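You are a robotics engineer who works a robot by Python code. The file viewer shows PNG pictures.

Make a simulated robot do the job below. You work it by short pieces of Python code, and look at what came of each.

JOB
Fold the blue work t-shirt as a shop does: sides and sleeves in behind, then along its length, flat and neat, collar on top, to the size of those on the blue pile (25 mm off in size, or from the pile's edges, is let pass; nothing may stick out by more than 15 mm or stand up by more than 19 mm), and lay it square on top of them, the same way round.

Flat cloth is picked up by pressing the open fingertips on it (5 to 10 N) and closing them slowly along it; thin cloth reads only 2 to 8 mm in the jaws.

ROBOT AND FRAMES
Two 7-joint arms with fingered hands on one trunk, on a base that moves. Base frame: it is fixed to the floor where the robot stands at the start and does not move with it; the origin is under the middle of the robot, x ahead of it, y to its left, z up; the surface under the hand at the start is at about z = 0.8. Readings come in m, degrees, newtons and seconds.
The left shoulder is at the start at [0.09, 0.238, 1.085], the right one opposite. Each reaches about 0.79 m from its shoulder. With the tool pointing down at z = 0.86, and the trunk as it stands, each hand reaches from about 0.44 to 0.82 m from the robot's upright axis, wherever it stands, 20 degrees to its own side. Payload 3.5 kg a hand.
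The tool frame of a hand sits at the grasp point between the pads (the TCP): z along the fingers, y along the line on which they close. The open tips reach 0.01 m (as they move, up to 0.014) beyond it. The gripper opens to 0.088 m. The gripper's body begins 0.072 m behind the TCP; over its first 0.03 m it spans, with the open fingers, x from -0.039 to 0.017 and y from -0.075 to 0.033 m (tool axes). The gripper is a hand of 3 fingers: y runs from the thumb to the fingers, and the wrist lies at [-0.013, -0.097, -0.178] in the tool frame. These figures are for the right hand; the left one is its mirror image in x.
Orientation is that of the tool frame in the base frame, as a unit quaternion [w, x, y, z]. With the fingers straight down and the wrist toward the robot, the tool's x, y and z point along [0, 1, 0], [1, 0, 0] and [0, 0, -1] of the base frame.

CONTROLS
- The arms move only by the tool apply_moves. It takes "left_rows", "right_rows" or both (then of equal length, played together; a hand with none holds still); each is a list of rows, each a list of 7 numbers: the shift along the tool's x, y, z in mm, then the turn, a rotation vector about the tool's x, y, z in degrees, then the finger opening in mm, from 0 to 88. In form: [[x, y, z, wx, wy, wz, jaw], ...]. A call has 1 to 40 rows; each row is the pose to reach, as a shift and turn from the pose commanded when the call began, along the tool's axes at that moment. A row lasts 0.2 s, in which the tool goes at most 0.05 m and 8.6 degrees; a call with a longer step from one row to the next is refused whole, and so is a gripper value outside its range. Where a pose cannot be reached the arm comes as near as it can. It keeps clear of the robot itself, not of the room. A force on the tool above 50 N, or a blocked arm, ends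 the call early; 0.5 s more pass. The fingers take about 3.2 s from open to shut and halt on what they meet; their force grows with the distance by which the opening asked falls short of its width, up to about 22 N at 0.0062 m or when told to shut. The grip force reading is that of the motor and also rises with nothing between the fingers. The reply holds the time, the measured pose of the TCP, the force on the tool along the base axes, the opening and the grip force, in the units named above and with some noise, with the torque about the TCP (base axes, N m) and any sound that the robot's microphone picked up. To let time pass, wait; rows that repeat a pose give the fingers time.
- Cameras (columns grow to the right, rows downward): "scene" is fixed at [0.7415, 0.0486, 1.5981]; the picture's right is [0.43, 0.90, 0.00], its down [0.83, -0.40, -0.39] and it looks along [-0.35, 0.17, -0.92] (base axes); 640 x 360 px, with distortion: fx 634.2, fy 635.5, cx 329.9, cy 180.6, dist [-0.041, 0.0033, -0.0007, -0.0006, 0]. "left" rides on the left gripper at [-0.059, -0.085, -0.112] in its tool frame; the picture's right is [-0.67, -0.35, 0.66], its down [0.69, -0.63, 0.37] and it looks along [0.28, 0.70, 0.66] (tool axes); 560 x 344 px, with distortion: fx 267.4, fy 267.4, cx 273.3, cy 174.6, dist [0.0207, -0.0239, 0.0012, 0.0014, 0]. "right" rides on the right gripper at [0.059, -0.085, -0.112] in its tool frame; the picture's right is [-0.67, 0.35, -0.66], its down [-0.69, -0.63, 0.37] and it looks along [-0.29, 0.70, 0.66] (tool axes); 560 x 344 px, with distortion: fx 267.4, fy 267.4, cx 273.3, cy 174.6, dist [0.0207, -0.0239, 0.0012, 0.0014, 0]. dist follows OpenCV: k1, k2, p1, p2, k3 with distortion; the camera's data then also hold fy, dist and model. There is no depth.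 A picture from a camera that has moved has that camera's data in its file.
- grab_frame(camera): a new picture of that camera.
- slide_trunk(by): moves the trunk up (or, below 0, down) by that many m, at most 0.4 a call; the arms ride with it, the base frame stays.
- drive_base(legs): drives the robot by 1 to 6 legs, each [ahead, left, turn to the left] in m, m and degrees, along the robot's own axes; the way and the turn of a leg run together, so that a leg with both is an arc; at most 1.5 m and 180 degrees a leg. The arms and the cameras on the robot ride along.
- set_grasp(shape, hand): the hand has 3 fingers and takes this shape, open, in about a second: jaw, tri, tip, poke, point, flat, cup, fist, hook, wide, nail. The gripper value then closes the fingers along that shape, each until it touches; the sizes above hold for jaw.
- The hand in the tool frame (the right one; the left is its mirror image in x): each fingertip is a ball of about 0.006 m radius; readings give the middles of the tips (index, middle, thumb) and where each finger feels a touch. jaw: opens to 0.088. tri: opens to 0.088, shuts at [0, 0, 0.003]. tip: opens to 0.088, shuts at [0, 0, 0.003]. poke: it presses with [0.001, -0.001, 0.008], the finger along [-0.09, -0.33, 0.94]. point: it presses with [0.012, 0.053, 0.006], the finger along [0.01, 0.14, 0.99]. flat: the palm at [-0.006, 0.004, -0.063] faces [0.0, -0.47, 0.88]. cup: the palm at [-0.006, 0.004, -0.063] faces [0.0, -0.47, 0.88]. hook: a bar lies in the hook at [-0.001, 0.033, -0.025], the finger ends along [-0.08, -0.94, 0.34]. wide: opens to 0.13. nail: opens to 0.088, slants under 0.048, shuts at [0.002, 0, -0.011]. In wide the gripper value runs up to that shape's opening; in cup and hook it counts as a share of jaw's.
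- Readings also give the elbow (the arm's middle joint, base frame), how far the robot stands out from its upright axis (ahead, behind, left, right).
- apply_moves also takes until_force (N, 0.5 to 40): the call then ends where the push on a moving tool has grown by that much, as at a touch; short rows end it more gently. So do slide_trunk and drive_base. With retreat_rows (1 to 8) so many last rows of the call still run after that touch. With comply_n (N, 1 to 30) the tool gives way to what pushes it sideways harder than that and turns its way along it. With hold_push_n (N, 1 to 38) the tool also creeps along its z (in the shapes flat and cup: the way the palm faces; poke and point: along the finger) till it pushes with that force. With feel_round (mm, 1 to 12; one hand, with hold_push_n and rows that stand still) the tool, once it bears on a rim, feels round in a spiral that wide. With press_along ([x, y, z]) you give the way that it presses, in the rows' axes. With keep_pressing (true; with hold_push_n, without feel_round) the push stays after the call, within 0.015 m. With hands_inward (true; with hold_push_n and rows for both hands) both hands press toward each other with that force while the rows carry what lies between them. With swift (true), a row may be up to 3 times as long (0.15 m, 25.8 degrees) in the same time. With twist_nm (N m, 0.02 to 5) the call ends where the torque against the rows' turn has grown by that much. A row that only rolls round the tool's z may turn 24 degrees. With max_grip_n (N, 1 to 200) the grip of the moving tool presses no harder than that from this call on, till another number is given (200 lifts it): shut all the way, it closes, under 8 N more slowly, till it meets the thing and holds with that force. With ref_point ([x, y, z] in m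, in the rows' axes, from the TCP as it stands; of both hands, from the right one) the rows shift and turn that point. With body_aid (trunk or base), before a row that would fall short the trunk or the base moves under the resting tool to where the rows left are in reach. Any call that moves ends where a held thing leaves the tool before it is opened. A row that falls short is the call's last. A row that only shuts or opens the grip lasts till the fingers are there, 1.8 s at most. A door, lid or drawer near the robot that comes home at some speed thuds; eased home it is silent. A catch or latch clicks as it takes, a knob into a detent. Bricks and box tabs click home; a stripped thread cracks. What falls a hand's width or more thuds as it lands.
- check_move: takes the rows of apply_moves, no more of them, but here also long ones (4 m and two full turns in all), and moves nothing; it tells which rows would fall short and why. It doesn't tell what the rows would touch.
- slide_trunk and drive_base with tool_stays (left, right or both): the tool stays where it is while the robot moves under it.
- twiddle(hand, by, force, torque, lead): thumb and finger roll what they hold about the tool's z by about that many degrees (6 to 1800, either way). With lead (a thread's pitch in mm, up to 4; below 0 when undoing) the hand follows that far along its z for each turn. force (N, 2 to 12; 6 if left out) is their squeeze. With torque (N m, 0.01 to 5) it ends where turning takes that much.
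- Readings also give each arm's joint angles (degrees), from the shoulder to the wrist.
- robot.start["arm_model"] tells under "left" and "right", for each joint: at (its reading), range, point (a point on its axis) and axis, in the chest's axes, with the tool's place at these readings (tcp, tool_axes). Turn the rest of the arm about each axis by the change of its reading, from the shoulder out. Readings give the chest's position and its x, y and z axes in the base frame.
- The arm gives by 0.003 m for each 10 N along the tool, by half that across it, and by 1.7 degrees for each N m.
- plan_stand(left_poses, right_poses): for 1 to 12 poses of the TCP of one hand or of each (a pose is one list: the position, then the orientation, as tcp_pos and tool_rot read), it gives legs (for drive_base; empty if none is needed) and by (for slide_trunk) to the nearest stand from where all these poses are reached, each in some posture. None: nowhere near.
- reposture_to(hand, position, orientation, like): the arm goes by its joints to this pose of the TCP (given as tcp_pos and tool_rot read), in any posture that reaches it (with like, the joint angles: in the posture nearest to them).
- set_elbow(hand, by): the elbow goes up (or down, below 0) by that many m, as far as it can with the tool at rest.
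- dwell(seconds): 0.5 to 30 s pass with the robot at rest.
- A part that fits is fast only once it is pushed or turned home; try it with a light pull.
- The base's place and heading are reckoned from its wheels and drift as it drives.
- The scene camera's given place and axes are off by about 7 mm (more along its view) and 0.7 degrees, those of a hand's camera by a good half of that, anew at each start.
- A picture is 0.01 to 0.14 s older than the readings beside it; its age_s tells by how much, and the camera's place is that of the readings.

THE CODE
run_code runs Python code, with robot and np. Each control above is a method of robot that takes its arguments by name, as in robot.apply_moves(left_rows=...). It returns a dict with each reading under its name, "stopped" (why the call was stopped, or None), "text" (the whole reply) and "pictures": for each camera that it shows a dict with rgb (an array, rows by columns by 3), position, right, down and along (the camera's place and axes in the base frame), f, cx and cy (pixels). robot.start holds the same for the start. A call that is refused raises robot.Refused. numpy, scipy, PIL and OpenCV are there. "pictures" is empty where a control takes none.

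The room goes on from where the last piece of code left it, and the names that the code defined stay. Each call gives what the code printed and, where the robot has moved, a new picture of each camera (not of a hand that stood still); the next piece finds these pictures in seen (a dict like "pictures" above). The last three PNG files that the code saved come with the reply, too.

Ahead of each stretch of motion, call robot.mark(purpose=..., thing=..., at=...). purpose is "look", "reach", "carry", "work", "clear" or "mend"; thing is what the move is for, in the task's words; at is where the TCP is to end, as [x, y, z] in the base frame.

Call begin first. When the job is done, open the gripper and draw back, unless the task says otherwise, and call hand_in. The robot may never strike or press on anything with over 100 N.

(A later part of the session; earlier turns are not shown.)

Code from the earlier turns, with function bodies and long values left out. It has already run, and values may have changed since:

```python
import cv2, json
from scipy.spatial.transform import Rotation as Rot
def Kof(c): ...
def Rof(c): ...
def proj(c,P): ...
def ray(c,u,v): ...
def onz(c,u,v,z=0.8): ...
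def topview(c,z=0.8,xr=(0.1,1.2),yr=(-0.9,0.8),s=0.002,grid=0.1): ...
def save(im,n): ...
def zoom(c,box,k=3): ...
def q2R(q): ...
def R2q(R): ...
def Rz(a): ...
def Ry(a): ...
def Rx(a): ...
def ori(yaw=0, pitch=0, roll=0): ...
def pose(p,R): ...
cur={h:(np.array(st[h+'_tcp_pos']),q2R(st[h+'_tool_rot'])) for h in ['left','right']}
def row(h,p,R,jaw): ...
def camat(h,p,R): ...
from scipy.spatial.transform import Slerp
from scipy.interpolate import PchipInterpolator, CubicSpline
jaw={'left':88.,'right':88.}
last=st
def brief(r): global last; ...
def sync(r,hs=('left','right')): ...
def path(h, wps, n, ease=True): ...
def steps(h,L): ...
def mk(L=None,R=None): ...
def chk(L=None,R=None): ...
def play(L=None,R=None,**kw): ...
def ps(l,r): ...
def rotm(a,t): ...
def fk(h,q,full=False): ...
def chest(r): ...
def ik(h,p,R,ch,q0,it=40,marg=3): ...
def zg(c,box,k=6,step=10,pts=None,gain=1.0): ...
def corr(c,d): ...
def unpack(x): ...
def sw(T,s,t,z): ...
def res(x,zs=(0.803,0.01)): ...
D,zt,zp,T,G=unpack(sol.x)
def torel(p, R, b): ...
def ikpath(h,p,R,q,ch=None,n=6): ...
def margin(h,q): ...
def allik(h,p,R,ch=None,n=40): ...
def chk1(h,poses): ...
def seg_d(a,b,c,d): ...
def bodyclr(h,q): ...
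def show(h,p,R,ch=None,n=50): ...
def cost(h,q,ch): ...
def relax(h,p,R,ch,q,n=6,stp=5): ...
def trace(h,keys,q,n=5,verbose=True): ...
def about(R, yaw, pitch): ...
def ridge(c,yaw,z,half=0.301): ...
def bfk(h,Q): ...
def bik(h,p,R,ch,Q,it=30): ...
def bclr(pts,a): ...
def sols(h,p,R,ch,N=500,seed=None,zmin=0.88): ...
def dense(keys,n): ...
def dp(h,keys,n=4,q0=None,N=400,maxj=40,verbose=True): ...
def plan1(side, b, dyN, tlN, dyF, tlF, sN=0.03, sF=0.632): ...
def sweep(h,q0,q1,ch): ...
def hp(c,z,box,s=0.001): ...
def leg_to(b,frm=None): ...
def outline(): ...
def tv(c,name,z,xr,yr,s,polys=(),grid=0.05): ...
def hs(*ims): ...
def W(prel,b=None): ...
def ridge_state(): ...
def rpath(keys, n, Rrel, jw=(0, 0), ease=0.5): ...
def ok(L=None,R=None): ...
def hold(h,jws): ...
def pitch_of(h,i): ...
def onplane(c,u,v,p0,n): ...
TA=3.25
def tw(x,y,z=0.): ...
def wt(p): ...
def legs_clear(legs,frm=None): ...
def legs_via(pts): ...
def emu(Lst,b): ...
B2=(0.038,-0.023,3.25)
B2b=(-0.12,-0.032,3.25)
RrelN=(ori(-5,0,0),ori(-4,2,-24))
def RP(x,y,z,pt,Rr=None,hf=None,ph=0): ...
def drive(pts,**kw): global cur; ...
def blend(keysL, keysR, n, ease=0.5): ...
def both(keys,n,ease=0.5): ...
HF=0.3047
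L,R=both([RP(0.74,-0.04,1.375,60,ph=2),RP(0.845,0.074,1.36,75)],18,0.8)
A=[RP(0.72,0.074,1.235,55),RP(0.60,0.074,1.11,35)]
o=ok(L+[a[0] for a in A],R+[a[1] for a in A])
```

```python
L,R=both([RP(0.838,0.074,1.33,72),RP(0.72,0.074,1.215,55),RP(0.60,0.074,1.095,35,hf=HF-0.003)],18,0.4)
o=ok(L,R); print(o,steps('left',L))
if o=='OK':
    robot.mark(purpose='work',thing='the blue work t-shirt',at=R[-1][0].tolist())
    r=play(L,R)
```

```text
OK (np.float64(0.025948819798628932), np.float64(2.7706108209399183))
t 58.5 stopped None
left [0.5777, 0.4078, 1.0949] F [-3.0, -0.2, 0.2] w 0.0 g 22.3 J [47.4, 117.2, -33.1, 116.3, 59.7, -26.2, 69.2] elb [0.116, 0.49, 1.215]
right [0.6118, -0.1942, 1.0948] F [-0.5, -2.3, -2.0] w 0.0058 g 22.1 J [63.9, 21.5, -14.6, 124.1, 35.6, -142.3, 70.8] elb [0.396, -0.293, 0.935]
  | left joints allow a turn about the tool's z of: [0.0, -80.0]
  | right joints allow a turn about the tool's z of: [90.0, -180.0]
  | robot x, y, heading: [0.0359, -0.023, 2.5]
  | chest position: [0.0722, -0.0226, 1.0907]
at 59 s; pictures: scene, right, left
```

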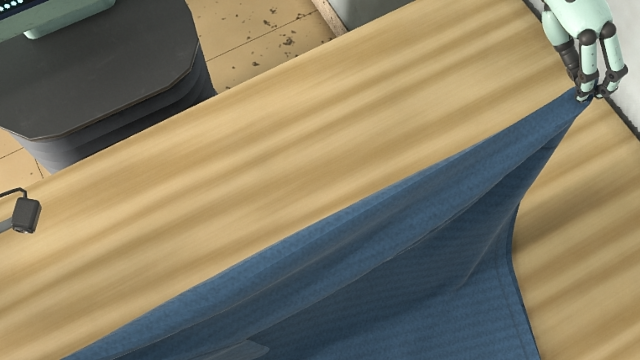

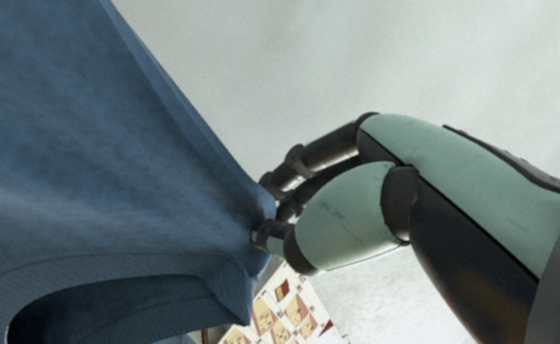

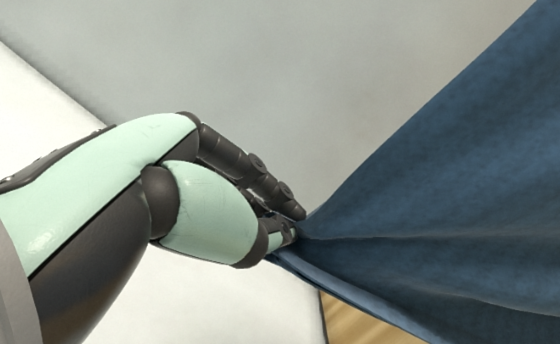

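```python
print(last['left_fingertips'],last['right_fingertips'])
save(zg(seen['scene'],(380,40,640,360),3,50,gain=1.7),'a.png')
save(zg(seen['left'],(220,150,560,344),3,50,gain=2.2),'b.png')
save(zg(seen['scene'],(60,200,420,360),3,50,gain=2.0),'c.png')
```

```text
[[-0.005, 0.0044, 0.0026], [0.0111, 0.0078, 0.0034], [0.004, -0.0003, 0.0001]] [[0.0074, 0.0082, 0.0023], [-0.0093, 0.0105, 0.0035], [-0.0017, -0.0036, 0.0004]]
at 59 s; pictures: a.png, b.png, c.png
```

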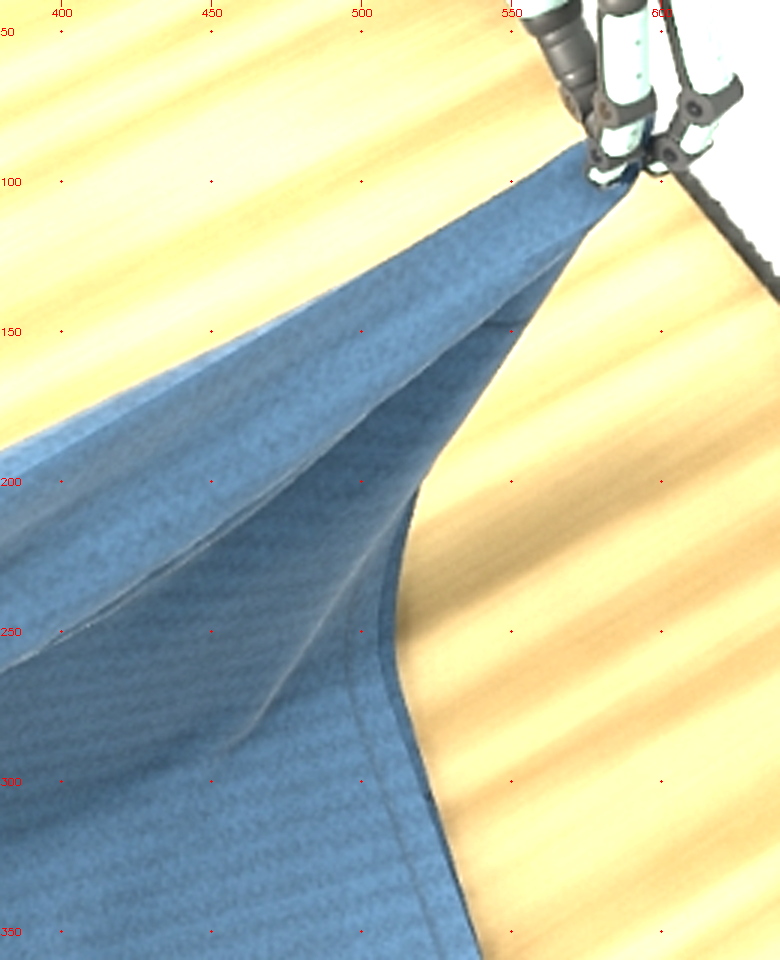

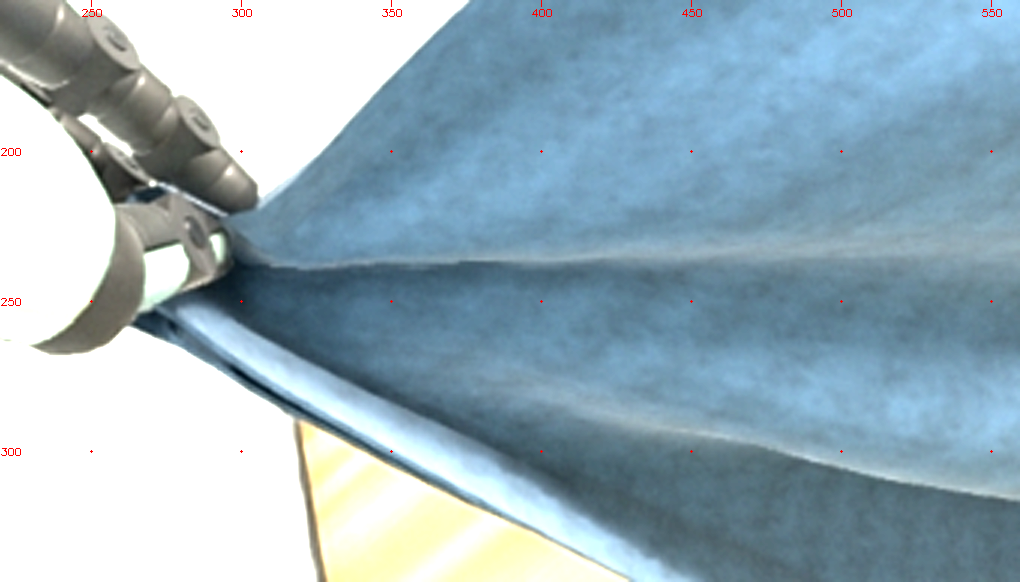

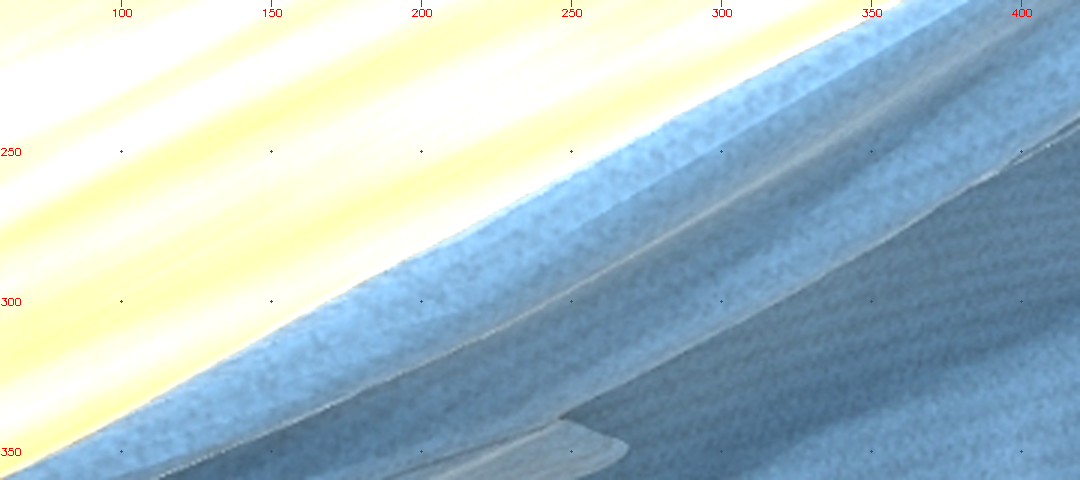

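```python
robot.mark(purpose='work',thing='the blue work t-shirt',at=cur['right'][0].tolist())
r=robot.drive_base(legs=[[-0.17,0,0]],tool_stays='both'); brief(r); sync(r)
print(ridge_state(),wt(ridge_state()[:3]))
```

```text
t 63.0 stopped None
left [0.573, 0.4079, 1.0948] F [1.0, 1.2, 1.6] w 0.0 g 22.0 J [73.0, 73.5, -35.4, 75.7, 73.7, -47.1, 30.7] elb [0.118, 0.455, 1.096]
right [0.6081, -0.1939, 1.0944] F [-1.1, -2.9, -0.3] w 0.0058 g 22.4 J [80.4, 31.8, -28.3, 81.8, 26.1, -99.8, 66.1] elb [0.257, -0.318, 1.027]
  | robot x, y, heading: [-0.1414, -0.0349, 2.5]
  | chest position: [-0.1005, -0.0304, 1.0901]
[0.59055    0.107      1.0946     3.33799612 0.30141137] [0.59566633 0.07334798 1.0946    ]
at 64 s; pictures: scene, right, left
```

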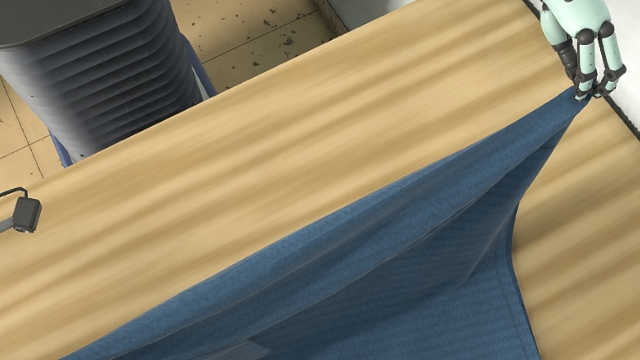

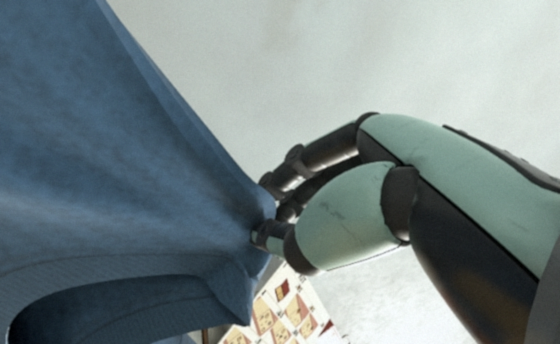

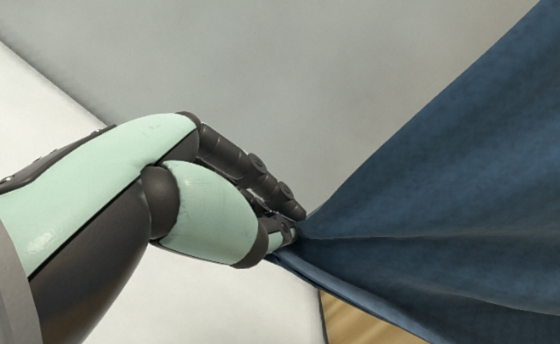

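```python
RrelN=(ori(-5,0,0),ori(-2,2,-20))
L,R=both([RP(0.45,0.074,0.955,20,hf=HF-0.0025),RP(0.335,0.074,0.845,15,hf=HF-0.001),RP(0.308,0.074,0.824,20,hf=HF)],20,0.5)
o=ok(L,R); print(o,steps('left',L))
if o=='OK':
    robot.mark(purpose='work',thing='the blue work t-shirt',at=R[-1][0].tolist())
    r=play(L,R)
    save(tv(r['pictures']['scene'],'scene',0.805,(0.2,0.9),(-0.3,0.62),0.001),'a.png')
```

```text
OK (np.float64(0.02780437487351896), np.float64(1.9348721564761386))
t 68.7 stopped None
left [0.2864, 0.3962, 0.824] F [-0.4, -1.1, 3.8] w 0.0 g 22.0 J [-0.6, 110.1, -28.4, 127.0, -12.0, -33.5, 130.5] elb [-0.047, 0.499, 1.166]
right [0.3211, -0.2123, 0.8239] F [0.5, -1.7, 0.7] w 0.0031 g 21.5 J [24.3, 33.5, -37.1, 137.2, 18.8, -122.6, 84.0] elb [0.05, -0.406, 0.831]
  | left joints allow a turn about the tool's z of: [20.0, -80.0]
  | right joints allow a turn about the tool's z of: [70.0, -340.0]
  | robot x, y, heading: [-0.1412, -0.0349, 2.5]
  | chest position: [-0.1025, -0.0308, 1.0903]
Traceback (most recent call last):
  File "code47", line 8, in <module>
    save(tv(r['pictures']['scene'],'scene',0.805,(0.2,0.9),(-0.3,0.62),0.001),'a.png')
            ~~~~~~~~~~~~~^^^^^^^^^
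KeyError: 'scene'
at 69 s; pictures: scene, right, left
```

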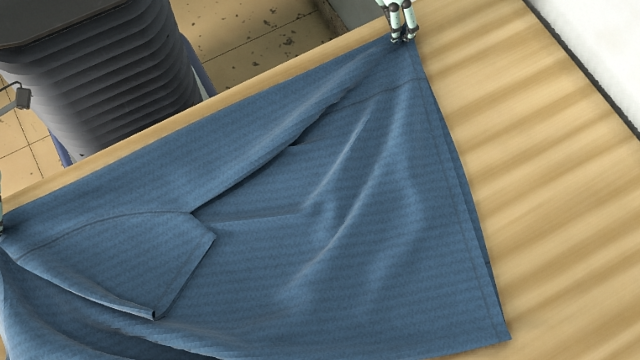

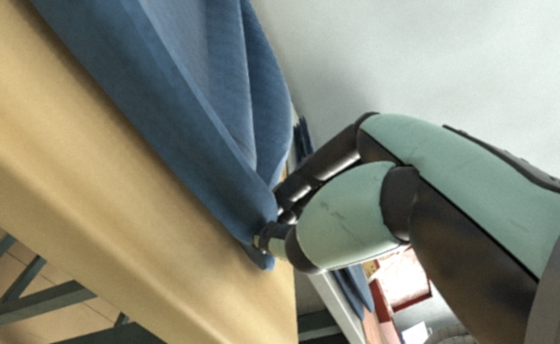

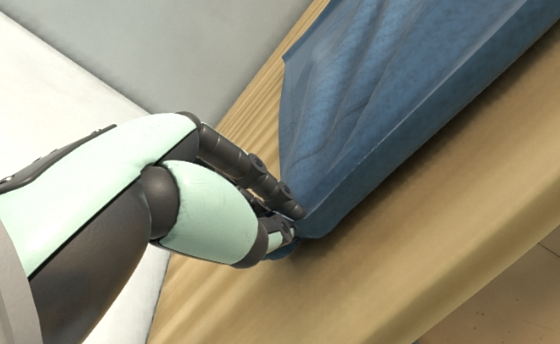

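```python
def tvt(c,name,z,xr,yr,s,polys=(),grid=0.05,gain=1.0,off=None):
    # top view in the table's frame
    c=corr(c,D[name]); M=Rz(TA).T; c=dict(c)
    if off is not None: c['position']=c['position']+off
    for k in ('position','right','down','along'): c[k]=M@c[k]
    if gain!=1: c['rgb']=np.clip(c['rgb']*gain,0,255).astype(np.uint8)
    im=topview(c,z,xr,yr,s,grid)
    for P in polys:
        uv=np.array([[(yr[1]-p[1])/s,(xr[1]-p[0])/s] for p in P]).round().astype(np.int32)
        if len(uv)==1: cv2.circle(im,tuple(map(int,uv[0])),4,(255,0,0),1)
        else: cv2.polylines(im,[uv],True,(255,0,0),1)
    return im
save(tvt(seen['scene'],'scene',0.806,(0.24,0.8),(-0.34,0.5),0.0007,gain=1.3),'a.png')
save(zg(seen['left'],(200,20,560,300),3,50,gain=1.5),'b.png')
save(zg(seen['right'],(100,0,400,300),3,50,gain=1.5),'c.png')
```

```text
at 69 s; pictures: a.png, b.png, c.png
```

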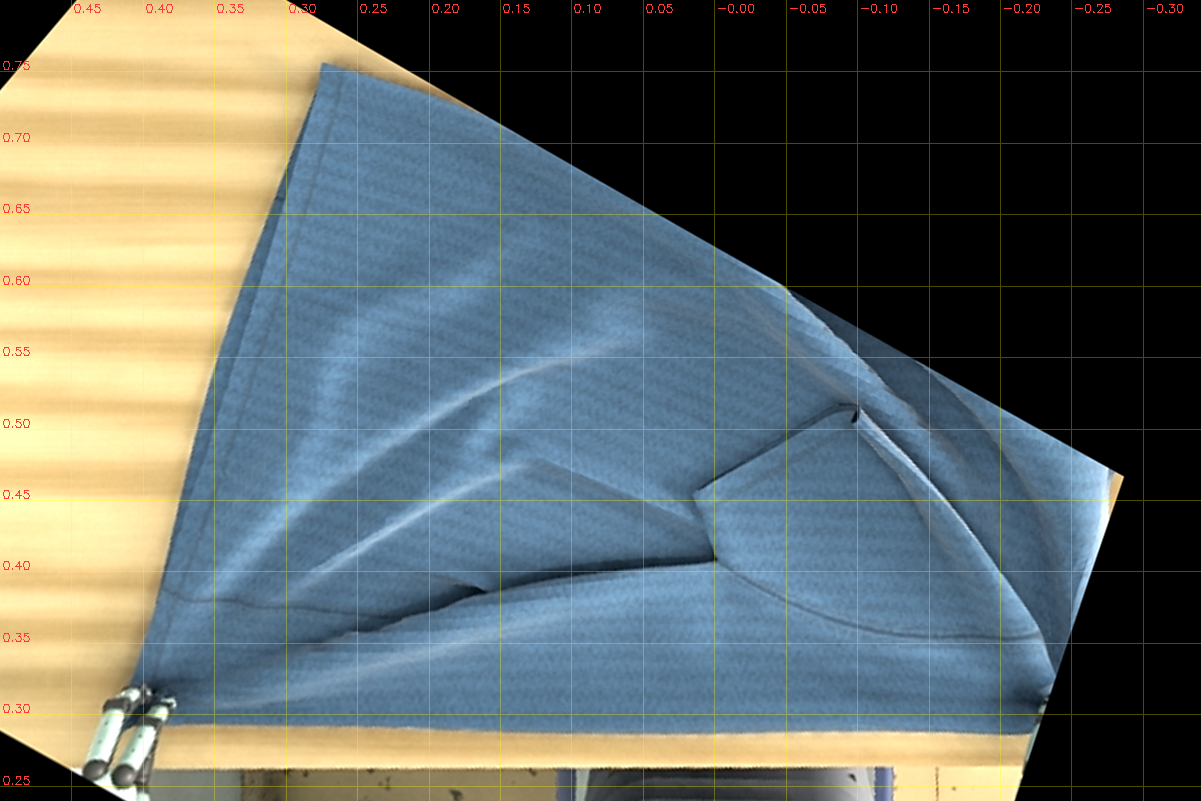

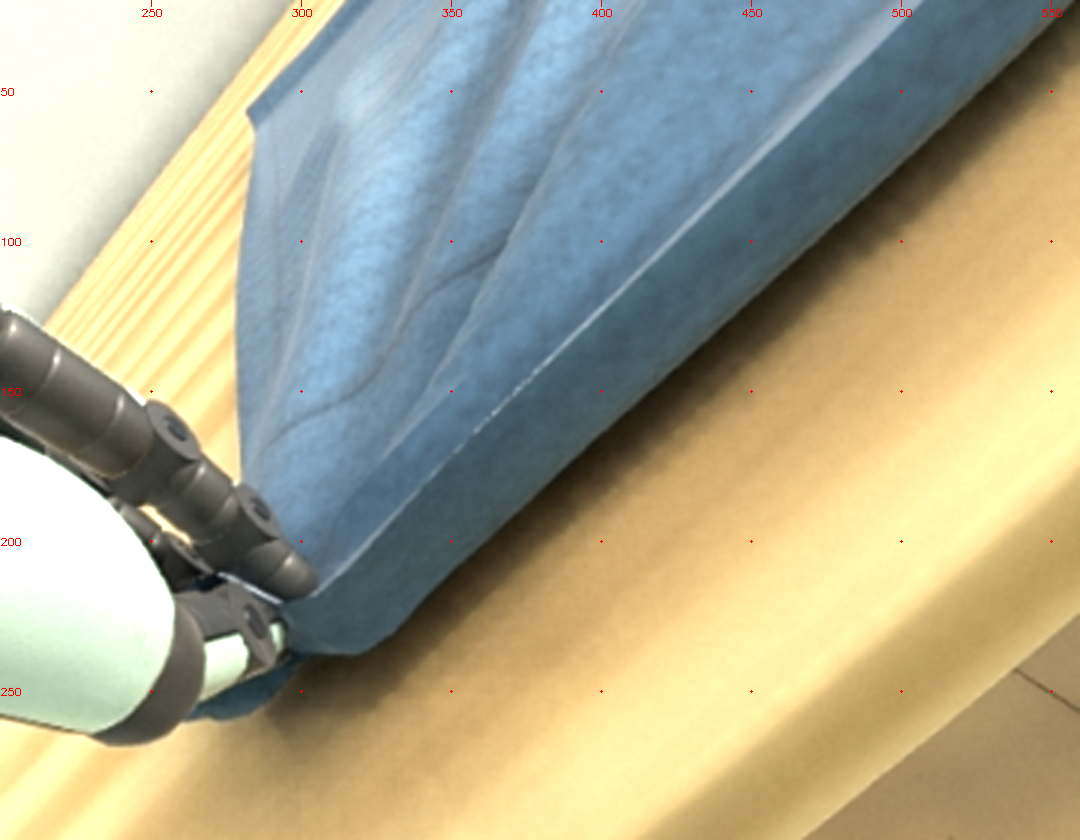

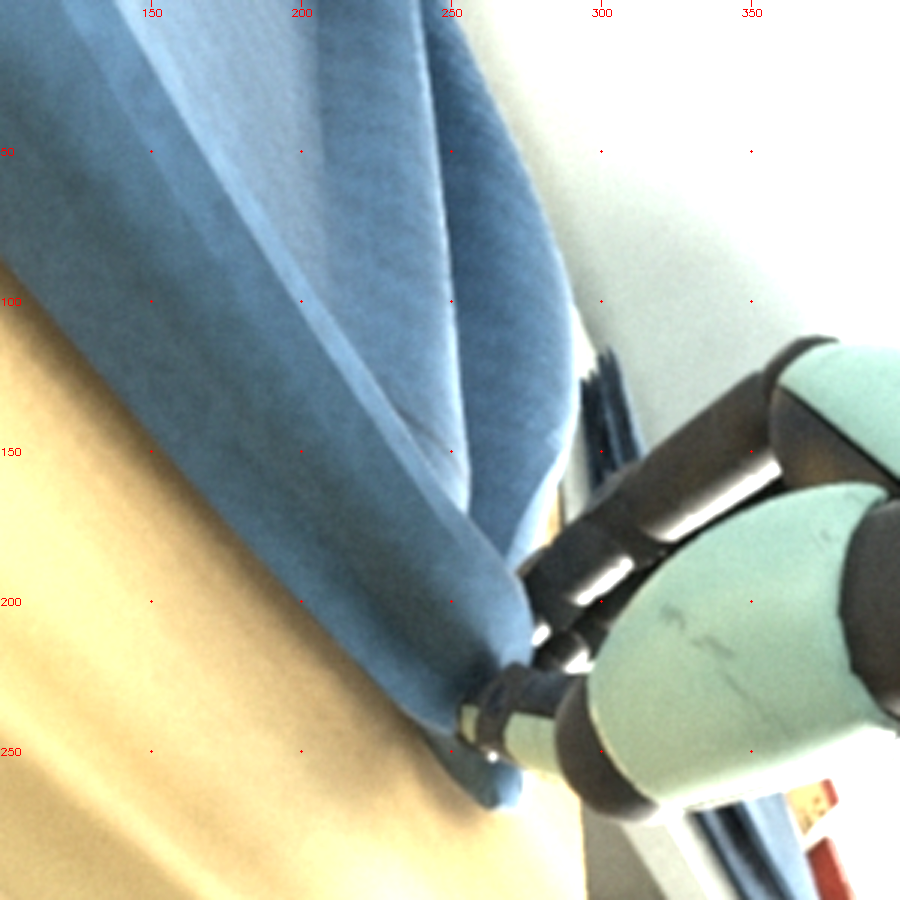

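```python
def TP(x,y,z,yaw=0,pitch=0,roll=0,j=0): return (tw(x,y,z),ori(TA+yaw,pitch,roll),j)
def upj(h,dz,j,dx=0): return (cur[h][0]+tw(dx,0,dz),cur[h][1],j)
L=[upj('left',0,20),upj('left',0,40)]; R=[upj('right',0,20),upj('right',0,40)]
L2=path('left',[upj('left',0.04,40,-0.008),TP(0.37,0.36,0.885,0,0,0,40)],10); R2=path('right',[upj('right',0.05,40,-0.008),TP(0.43,-0.29,1.06,-5,10,0,60)],10)
L2=[(p,Rm,40) for p,Rm,j in L2]; R2=[(p,Rm,max(j,40)) for p,Rm,j in R2]
o=ok(L+L2,R+R2); print(o,steps('right',R2))
if o=='OK':
    robot.mark(purpose='clear',thing='the blue work t-shirt',at=R2[-1][0].tolist())
    r=play(L+L2,R+R2)
```

```text
right(row 5: joint 4 at its end (1 is at the shoulder); short by 0.018 m and 2.0 (np.float64(0.03467248406359859), np.float64(3.1687677514074606))
at 69 s; pictures: scene
```

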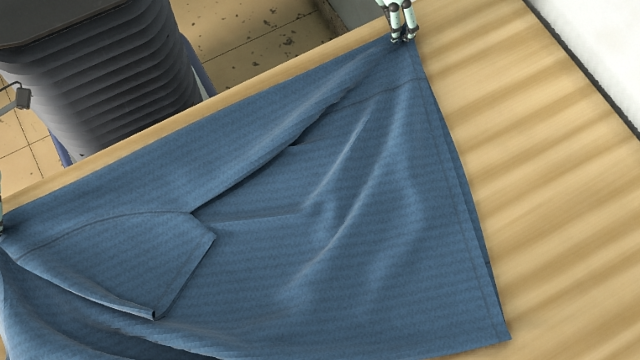

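```python
L2=path('left',[TP(0.305,0.378,0.86,-4,8,0,40),TP(0.36,0.36,0.89,0,0,0,40)],11); R2=path('right',[TP(0.308,-0.235,0.86,-2,5,-15,40),TP(0.36,-0.27,0.93,-4,5,-5,50),TP(0.45,-0.29,1.06,-5,10,0,60)],11)
L2=[(p,Rm,40) for p,Rm,j in L2]; R2=[(p,Rm,max(j,40)) for p,Rm,j in R2]
o=ok(L+L2,R+R2); print(o,steps('right',R2))
if o=='OK':
    robot.mark(purpose='clear',thing='the blue work t-shirt',at=R2[-1][0].tolist())
    r=play(L+L2,R+R2)
```

```text
OK (np.float64(0.03956596541841797), np.float64(6.378708983292133))
t 73.4 stopped None
left [0.3385, 0.381, 0.89] F [-1.6, -0.7, 0.5] w 0.0398 g 0.1 J [-21.5, 146.1, -2.4, 114.3, 46.4, -7.6, 102.3] elb [0.049, 0.391, 1.288]
right [0.4662, -0.2641, 1.0594] F [0.2, -1.2, -1.2] w 0.0626 g 0.0 J [71.6, 7.5, 24.4, 108.0, 62.0, -160.7, 62.7] elb [0.234, -0.236, 0.955]
  | left joints allow a turn about the tool's z of: [110.0, -90.0]
  | right joints allow a turn about the tool's z of: [100.0, -10.0]
  | robot x, y, heading: [-0.1413, -0.0349, 2.5]
  | chest position: [-0.1016, -0.0306, 1.0905]
at 73 s; pictures: scene, right, left
```

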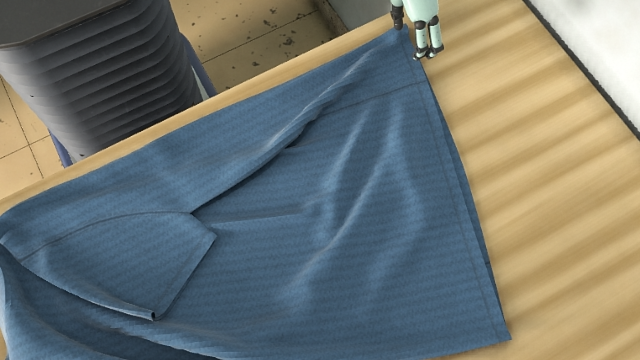

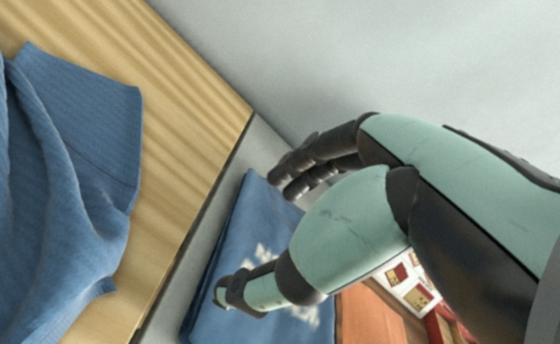

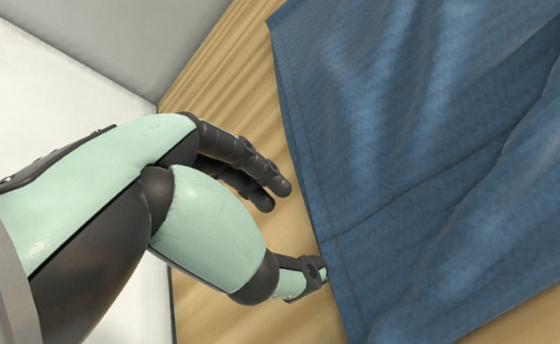

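```python
def mosaic(pics,z=0.806,xr=(0.22,0.95),yr=(-0.38,0.52),s=0.0008,order=('right','left','scene'),polys=(),gain={}):
    out=None
    for k in order:
        if k not in pics: continue
        a=tvt(pics[k],k,z,xr,yr,s,polys,gain=gain.get(k,1.2)); m=tvt(pics[k],k,z,xr,yr,s,(),0).sum(2)>0
        m=cv2.erode(m.astype(np.uint8),np.ones((5,5),np.uint8))>0
        if out is None: out=a
        else: out[m]=a[m]
    return out
V1=dict(seen)
save(mosaic(V1,order=('right','scene')),'a.png')
save(zg(V1['right'],(0,20,200,344),3,50,gain=1.3),'b.png')
save(zg(V1['left'],(250,0,560,344),3,50,gain=1.5),'c.png')
```

```text
at 73 s; pictures: a.png, b.png, c.png
```

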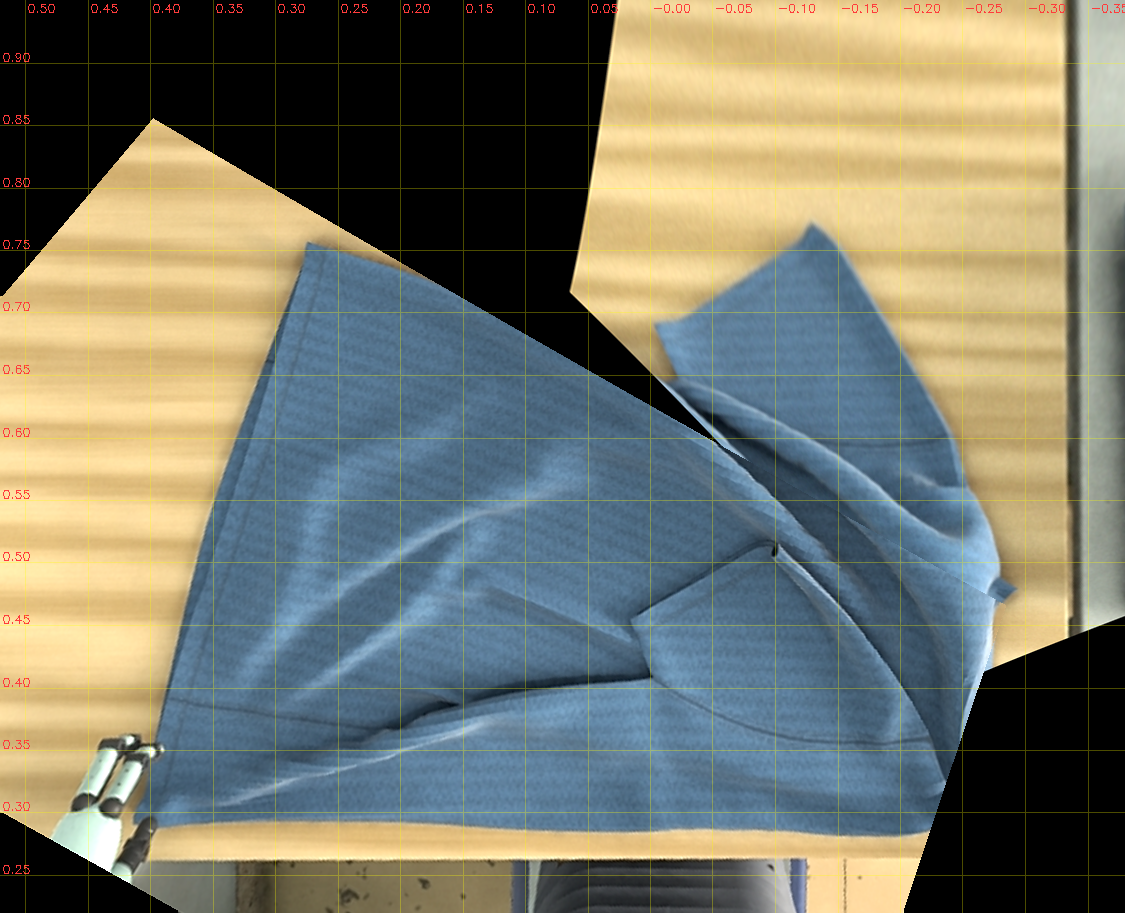

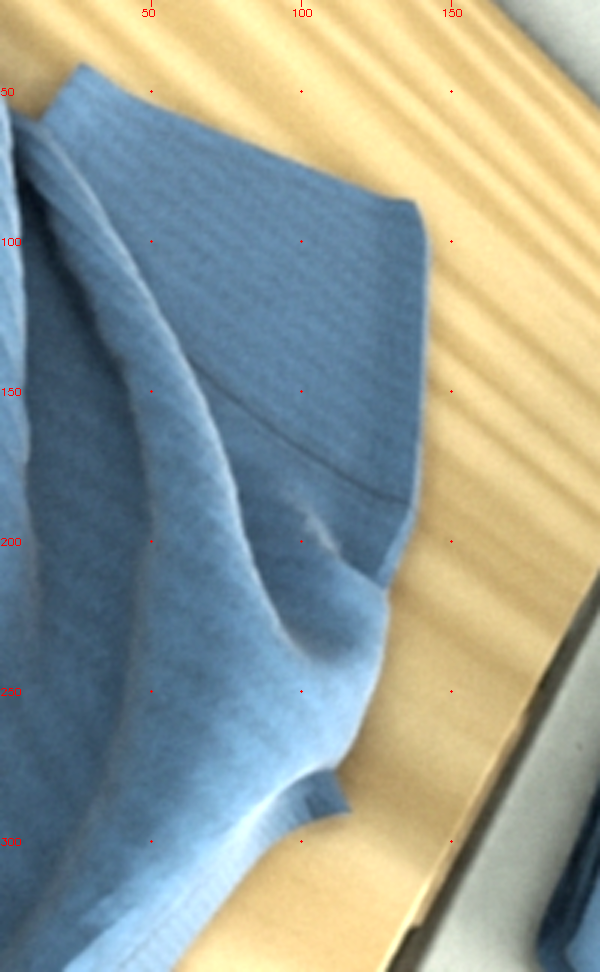

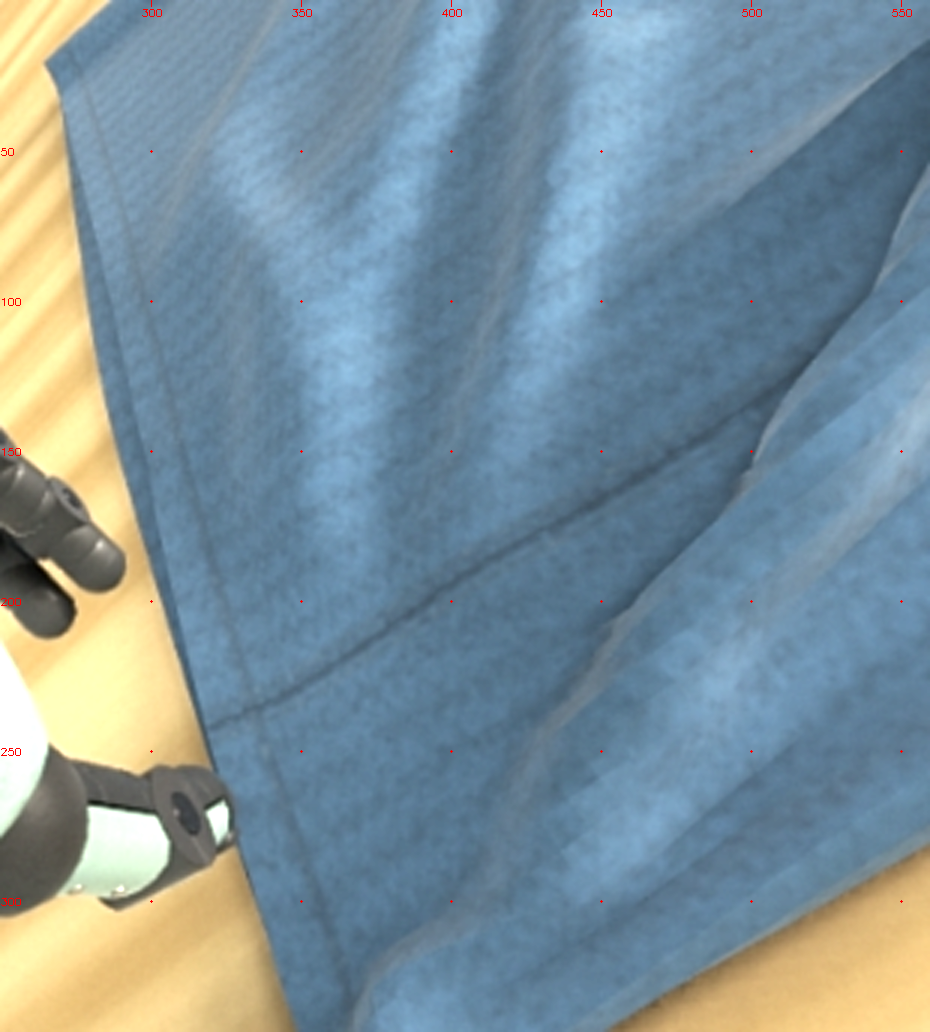

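```python
def manifold(h,p=None,R=None,ch=None,n=10):
    ch=ch or chest(last); p=cur[h][0] if p is None else p; R=cur[h][1] if R is None else R
    Q,c,el=sols(h,p,R,ch,1200,zmin=0.8); ok_=(Q[:,5]<5)&(Q[:,2]<70)&(Q[:,0]>-50); Q=Q[ok_]; el=el[ok_]; c=c[ok_]
    if not len(Q): print('none'); return
    zs=np.linspace(el[:,2].max(),el[:,2].min(),n)
    for z in zs:
        i=np.argmin(np.abs(el[:,2]-z)+0.002*c); print('  ',Q[i].round(),el[i].round(2),round(margin(h,Q[i])))
def chest_at(b):
    bb=last['robot x, y, heading']; cp,cR=chest(last); M=Rz(b[2]-bb[2])
    return M@(cp-[bb[0],bb[1],0])+[b[0],b[1],0],M@cR
B3=(0.01,0.0,40)
print('left now'); manifold('left'); print('right now'); manifold('right')
print('left at seam'); manifold('left',tw(0.39,0.36,0.813),ori(TA-10),chest_at(B3),6)
print('left pulled'); manifold('left',tw(0.20,0.385,0.83),ori(TA-10),chest_at(B3),6)
print('right pin'); manifold('right',tw(0.60,0.335,0.81),ori(50,10),chest_at(B3),6)
print(legs_clear(legs_via([B3])))
```

```text
left now
   [-23. 145.  -0. 113.  54.  -8.  95.] [0.05 0.39 1.28] 2
   [-29. 128.  17. 113.  79. -27.  67.] [0.02 0.45 1.23] 19
   [ 110.  103. -115.  119.   76.  -43.   65.] [0.   0.49 1.18] 25
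   [ 40. 100. -37. 118.  82. -55.  62.] [-0.01  0.5   1.14] 26
   [ 24.  92. -15. 117.  84. -66.  60.] [-0.02  0.51  1.09] 27
   [ 20.  81.  -3. 116.  84. -79.  59.] [-0.02  0.5   1.03] 28
   [ 20.  71.   3. 116.  84. -90.  57.] [-0.01  0.49  0.99] 28
   [  22.   59.   10.  117.   84. -103.   56.] [-0.    0.47  0.94] 27
   [  25.   46.   17.  117.   84. -118.   54.] [0.02 0.43 0.89] 27
   [  39.   17.   36.  118.   78. -150.   46.] [0.09 0.29 0.84] 14
right now
   [ 156.   70. -144.  108.   92.  -44.   85.] [ 0.12 -0.42  1.32] 3
   [ 143.   78. -124.  109.   91.  -57.   85.] [ 0.13 -0.46  1.28] 23
   [ 126.   82. -102.  109.   91.  -69.   86.] [ 0.14 -0.48  1.24] 35
   [108.  82. -78. 109.  91. -80.  86.] [ 0.15 -0.49  1.2 ] 35
   [ 92.  78. -57. 109.  91. -90.  86.] [ 0.16 -0.49  1.16] 35
   [  81.   73.  -41.  108.   91. -101.   86.] [ 0.17 -0.48  1.12] 36
   [  73.   65.  -27.  108.   90. -112.   86.] [ 0.19 -0.47  1.07] 36
   [  95.  -18.   61.  109.   -1. -124.    2.] [ 0.21 -0.09  1.03] 5
   [  66.   42.   -4.  107.   87. -140.   85.] [ 0.22 -0.4   0.99] 24
   [  69.   14.   18.  107.   70. -161.   71.] [ 0.23 -0.27  0.95] 3
left at seam
   [ 130.   33. -146.  107.  -18.  -15.  161.] [0.13 0.43 1.24] 1
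   [ 108.   52. -113.  108.   62.  -29.   66.] [0.07 0.51 1.16] 34
   [ 86.  55. -85. 108.  71. -49.  52.] [0.03 0.53 1.07] 36
   [ 67.  49. -60. 108.  74. -68.  45.] [0.01 0.52 0.99] 36
   [ 52.  36. -37. 107.  73. -88.  38.] [0.01 0.47 0.91] 37
   [  39.   -2.   -3.  106.   61. -121.   19.] [0.06 0.31 0.82] 21
left pulled
   [-43. 146.  26. 135.   3. -18. 115.] [-0.07  0.48  1.24] 1
   [  94.   90. -107.  142.   51.  -36.   60.] [-0.14  0.53  1.15] 2
   [ 43.  85. -47. 141.  71. -55.  43.] [-0.18  0.52  1.06] 3
   [ 24.  68. -21. 140.  80. -76.  37.] [-0.19  0.5   0.97] 4
   [  17.   47.   -8.  139.   87. -100.   34.] [-0.17  0.44  0.88] 5
   [  19.    5.   12.  139.  103. -157.   39.] [-0.05  0.29  0.79] 5
right pin
   [ 121.   25. -146.   80.   39.  -23.  139.] [0.45 0.09 1.19] 1
   [ 104.   40. -112.   81.   54.  -42.  103.] [0.5  0.02 1.13] 35
   [ 88.  42. -86.  81.  54. -55.  88.] [ 0.52 -0.01  1.06] 61
   [ 73.  38. -62.  81.  51. -66.  76.] [ 0.51 -0.02  0.99] 61
   [ 62.  29. -40.  80.  44. -75.  62.] [ 0.47 -0.02  0.93] 52
   [ 52.  -3.   2.  80.  20. -83.  28.] [0.35 0.05 0.86] 20
(np.float64(0.036), (np.float64(0.01), np.float64(0.0), 40.0))
at 73 s; pictures: none, as the robot has not moved
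```

```python
B3=(0.01,-0.06,42)
print(legs_clear(legs_via([B3])))
robot.mark(purpose='mend',thing='the blue work t-shirt',at=tw(0.60,0.335,0.81).tolist())
r=drive([B3],tool_stays='left')
```

```text
(np.float64(0.04), (np.float64(0.01), np.float64(-0.06), 42.0))
t 77.9 stopped None
left [0.3415, 0.3803, 0.8911] F [-0.5, -1.0, 1.7] w 0.0398 g 0.0 J [-56.1, 146.3, 55.4, 105.4, 88.3, -29.5, 52.6] elb [-0.003, 0.434, 1.216]
right [0.6081, 0.0016, 1.0596] F [0.8, -0.7, -0.8] w 0.0626 g 0.0 J [71.6, 7.4, 24.3, 108.2, 62.0, -160.7, 62.7] elb [0.387, -0.077, 0.955]
  | robot x, y, heading: [-0.0359, -0.0621, 29.2]
  | chest position: [-0.0039, -0.0429, 1.0908]
  | cut short: leg 1
at 78 s; pictures: scene, right, left
```

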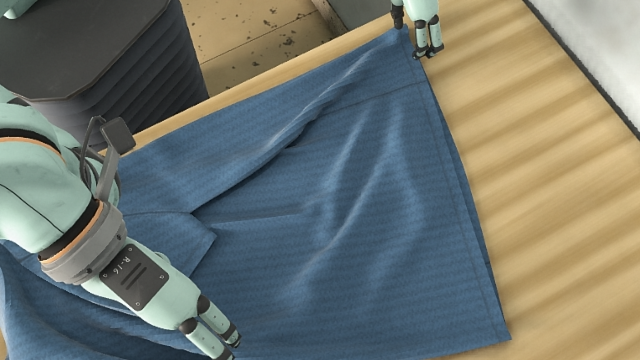

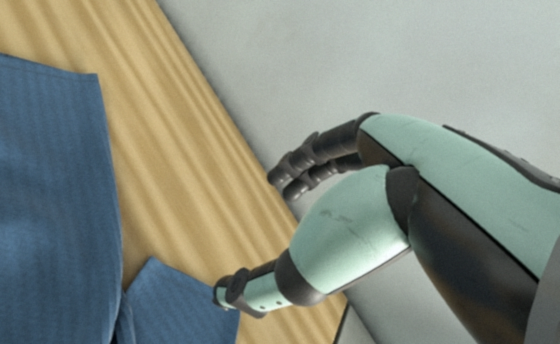

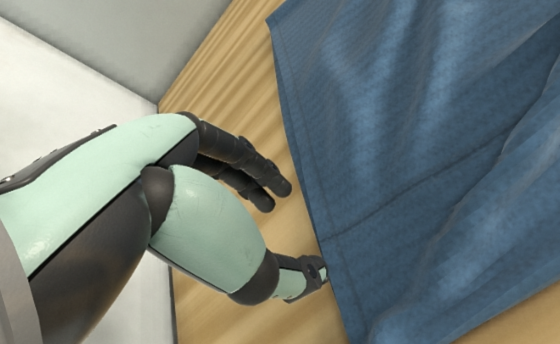

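```python
def selfmotion(h,q,sgn,n=40,stp=4,ch=None):
    q=np.array(q,float); ch=ch or chest(last); a,B=fk(h,q); prev=None; out=[]
    for k in range(n):
        _,_,pts,axs=fk(h,q,True); J=np.vstack([np.cross(axs,a-pts).T,axs.T]); nv=np.linalg.svd(J)[2][-1]
        if prev is None:
            dz=(ch[1]@(np.cross(axs[:3],pts[3]-pts[:3]).T@nv[:3]))[2]; nv=nv*np.sign(dz)*sgn
        elif nv@prev<0: nv=-nv
        prev=nv; Q,e=bik(h,ch[0]+ch[1]@a,ch[1]@B,ch,(q+stp*nv)[None],4); q=Q[0]
        out.append((q.copy(),ch[0]+ch[1]@fk(h,q,True)[2][3]))
    return out
for q,el in selfmotion('left',last['left_joint angles'],-1,48)[::4]: print(q.round(),el.round(3),round(margin('left',q)))
print()
for q,el in selfmotion('right',last['right_joint angles'],1,48)[::6]: print(q.round(),el.round(3),round(margin('right',q)))
```

```text
[-58. 146.  58. 105.  88. -31.  52.] [-0.004  0.437  1.211] 1
[-67. 143.  70. 105.  87. -38.  52.] [-0.013  0.448  1.189] -1
[-76. 142.  81. 105.  86. -44.  51.] [-0.019  0.456  1.168] -10
[-86. 142.  93. 105.  85. -49.  51.] [-0.025  0.461  1.146] -20
[-95. 142. 104. 105.  85. -55.  50.] [-0.029  0.465  1.124] -29
[-104.  144.  116.  105.   84.  -61.   49.] [-0.033  0.466  1.099] -38
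[-113.  147.  127.  105.   83.  -68.   49.] [-0.035  0.464  1.072] -47
[-121.  151.  138.  106.   82.  -75.   48.] [-0.035  0.458  1.042] -55
[-127.  157.  148.  106.   81.  -83.   46.] [-0.032  0.447  1.008] -61
[-132.  164.  158.  107.   79.  -92.   45.] [-0.025  0.429  0.973] -66
[-136.  173.  166.  107.   78. -102.   42.] [-0.013  0.403  0.94 ] -70
[-138. -178.  174.  107.   76. -111.   40.] [0.003 0.372 0.912] -155

[  72.    6.   25.  108.   60. -160.   60.] [ 0.385 -0.071  0.956] 4
[  76.   -1.   32.  108.   45. -153.   46.] [ 0.367 -0.04   0.965] 11
[  80.   -7.   40.  109.   30. -146.   32.] [ 0.348 -0.012  0.98 ] 16
[  86.  -12.   48.  109.   16. -137.   18.] [0.329 0.012 1.   ] 11
[  92.  -17.   58.  109.    3. -128.    6.] [0.31  0.034 1.026] 6
[ 101.  -21.   69.  110.   -8. -119.   -6.] [0.292 0.051 1.056] 2
[ 110.  -23.   81.  110.  -19. -109.  -17.] [0.274 0.062 1.091] 0
[121. -23.  95. 110. -29. -99. -26.] [0.259 0.067 1.13 ] 0
at 78 s; pictures: none, as the robot has not moved
```

```python
r=drive([B3])
ch=chest(last)
def pick(h,p,R,f,N=1500):
    Q,c,el=sols(h,np.array(p),R,chest(last),N); sc_=c+f(Q,el); i=np.argmin(sc_); return Q[i],el[i]
def showsweep(h,q1,n=7):
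    q0=np.array(last[h+'_joint angles']); ch=chest(last)
    print(h,q1.round(),'dev,sink,clr',np.round(sweep(h,q0,q1,ch),3))
    for t in np.linspace(0,1,n):
        a,Bm,pts,_=fk(h,q0*(1-t)+q1*t,True); print('   tcp',np.round(ch[0]+ch[1]@a,2),'elb',np.round(ch[0]+ch[1]@pts[3],2),'wr',np.round(ch[0]+ch[1]@pts[5],2))
hL=TP(0.395,0.36,0.88,-8,0,0,40)
qL,el=pick('left',hL[0],hL[1],lambda Q,el:10*(Q[:,5]>0)+5*(Q[:,0]<20)+5*(Q[:,2]>10)+np.abs(el[:,2]-1.04)*5); showsweep('left',qL)
hR=TP(0.62,0.30,0.90,50,19,0,60)
qR,el=pick('right',hR[0],hR[1],lambda Q,el:10*(Q[:,5]>0)+5*(Q[:,0]<20)+5*(Q[:,2]>0)+np.abs(el[:,2]-1.06)*5); showsweep('right',qR)
```

```text
t 79.5 stopped None
left [0.2812, 0.4565, 0.8903] F [-1.0, -1.1, 1.0] w 0.0398 g 0.0 J [-56.1, 146.3, 55.4, 105.3, 88.4, -29.4, 52.5] elb [-0.067, 0.431, 1.216]
right [0.6258, 0.1468, 1.0588] F [0.6, -2.1, -1.6] w 0.0626 g 0.0 J [71.5, 7.5, 24.3, 108.1, 62.0, -160.7, 62.7] elb [0.427, 0.02, 0.955]
  | robot x, y, heading: [0.0095, -0.0568, 41.8]
  | chest position: [0.0389, -0.033, 1.0907]
left [ 76.  53. -58. 101.  89. -69.  36.] dev,sink,clr [0.3   0.013 0.379]
   tcp [0.28 0.45 0.89] elb [-0.07  0.43  1.22] wr [0.18 0.44 1.07]
   tcp [0.19 0.59 0.98] elb [-0.16  0.42  1.24] wr [0.1  0.51 1.14]
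   tcp [0.1  0.65 0.99] elb [-0.23  0.41  1.2 ] wr [0.01 0.55 1.15]
   tcp [0.08 0.66 0.94] elb [-0.26  0.42  1.13] wr [-0.01  0.57  1.11]
   tcp [0.16 0.61 0.89] elb [-0.21  0.45  1.06] wr [0.05 0.57 1.05]
   tcp [0.28 0.51 0.87] elb [-0.12  0.47  1.02] wr [0.16 0.51 1.03]
   tcp [0.37 0.38 0.88] elb [-0.    0.47  1.04] wr [0.28 0.4  1.06]
right [ 85.  47. -70.  84.  52. -58.  79.] dev,sink,clr [0.147 0.    0.332]
   tcp [0.62 0.14 1.06] elb [0.43 0.02 0.95] wr [0.53 0.06 1.22]
   tcp [0.6  0.22 1.1 ] elb [0.45 0.01 0.97] wr [0.5  0.11 1.24]
   tcp [0.56 0.28 1.1 ] elb [ 0.47 -0.    0.99] wr [0.47 0.16 1.23]
   tcp [0.54 0.33 1.08] elb [ 0.49 -0.02  1.01] wr [0.45 0.2  1.2 ]
   tcp [0.54 0.35 1.03] elb [ 0.5  -0.03  1.03] wr [0.45 0.22 1.15]
   tcp [0.56 0.36 0.96] elb [ 0.52 -0.05  1.04] wr [0.48 0.23 1.09]
   tcp [0.6  0.33 0.9 ] elb [ 0.53 -0.08  1.06] wr [0.52 0.21 1.04]
at 79 s; pictures: scene, right, left
```

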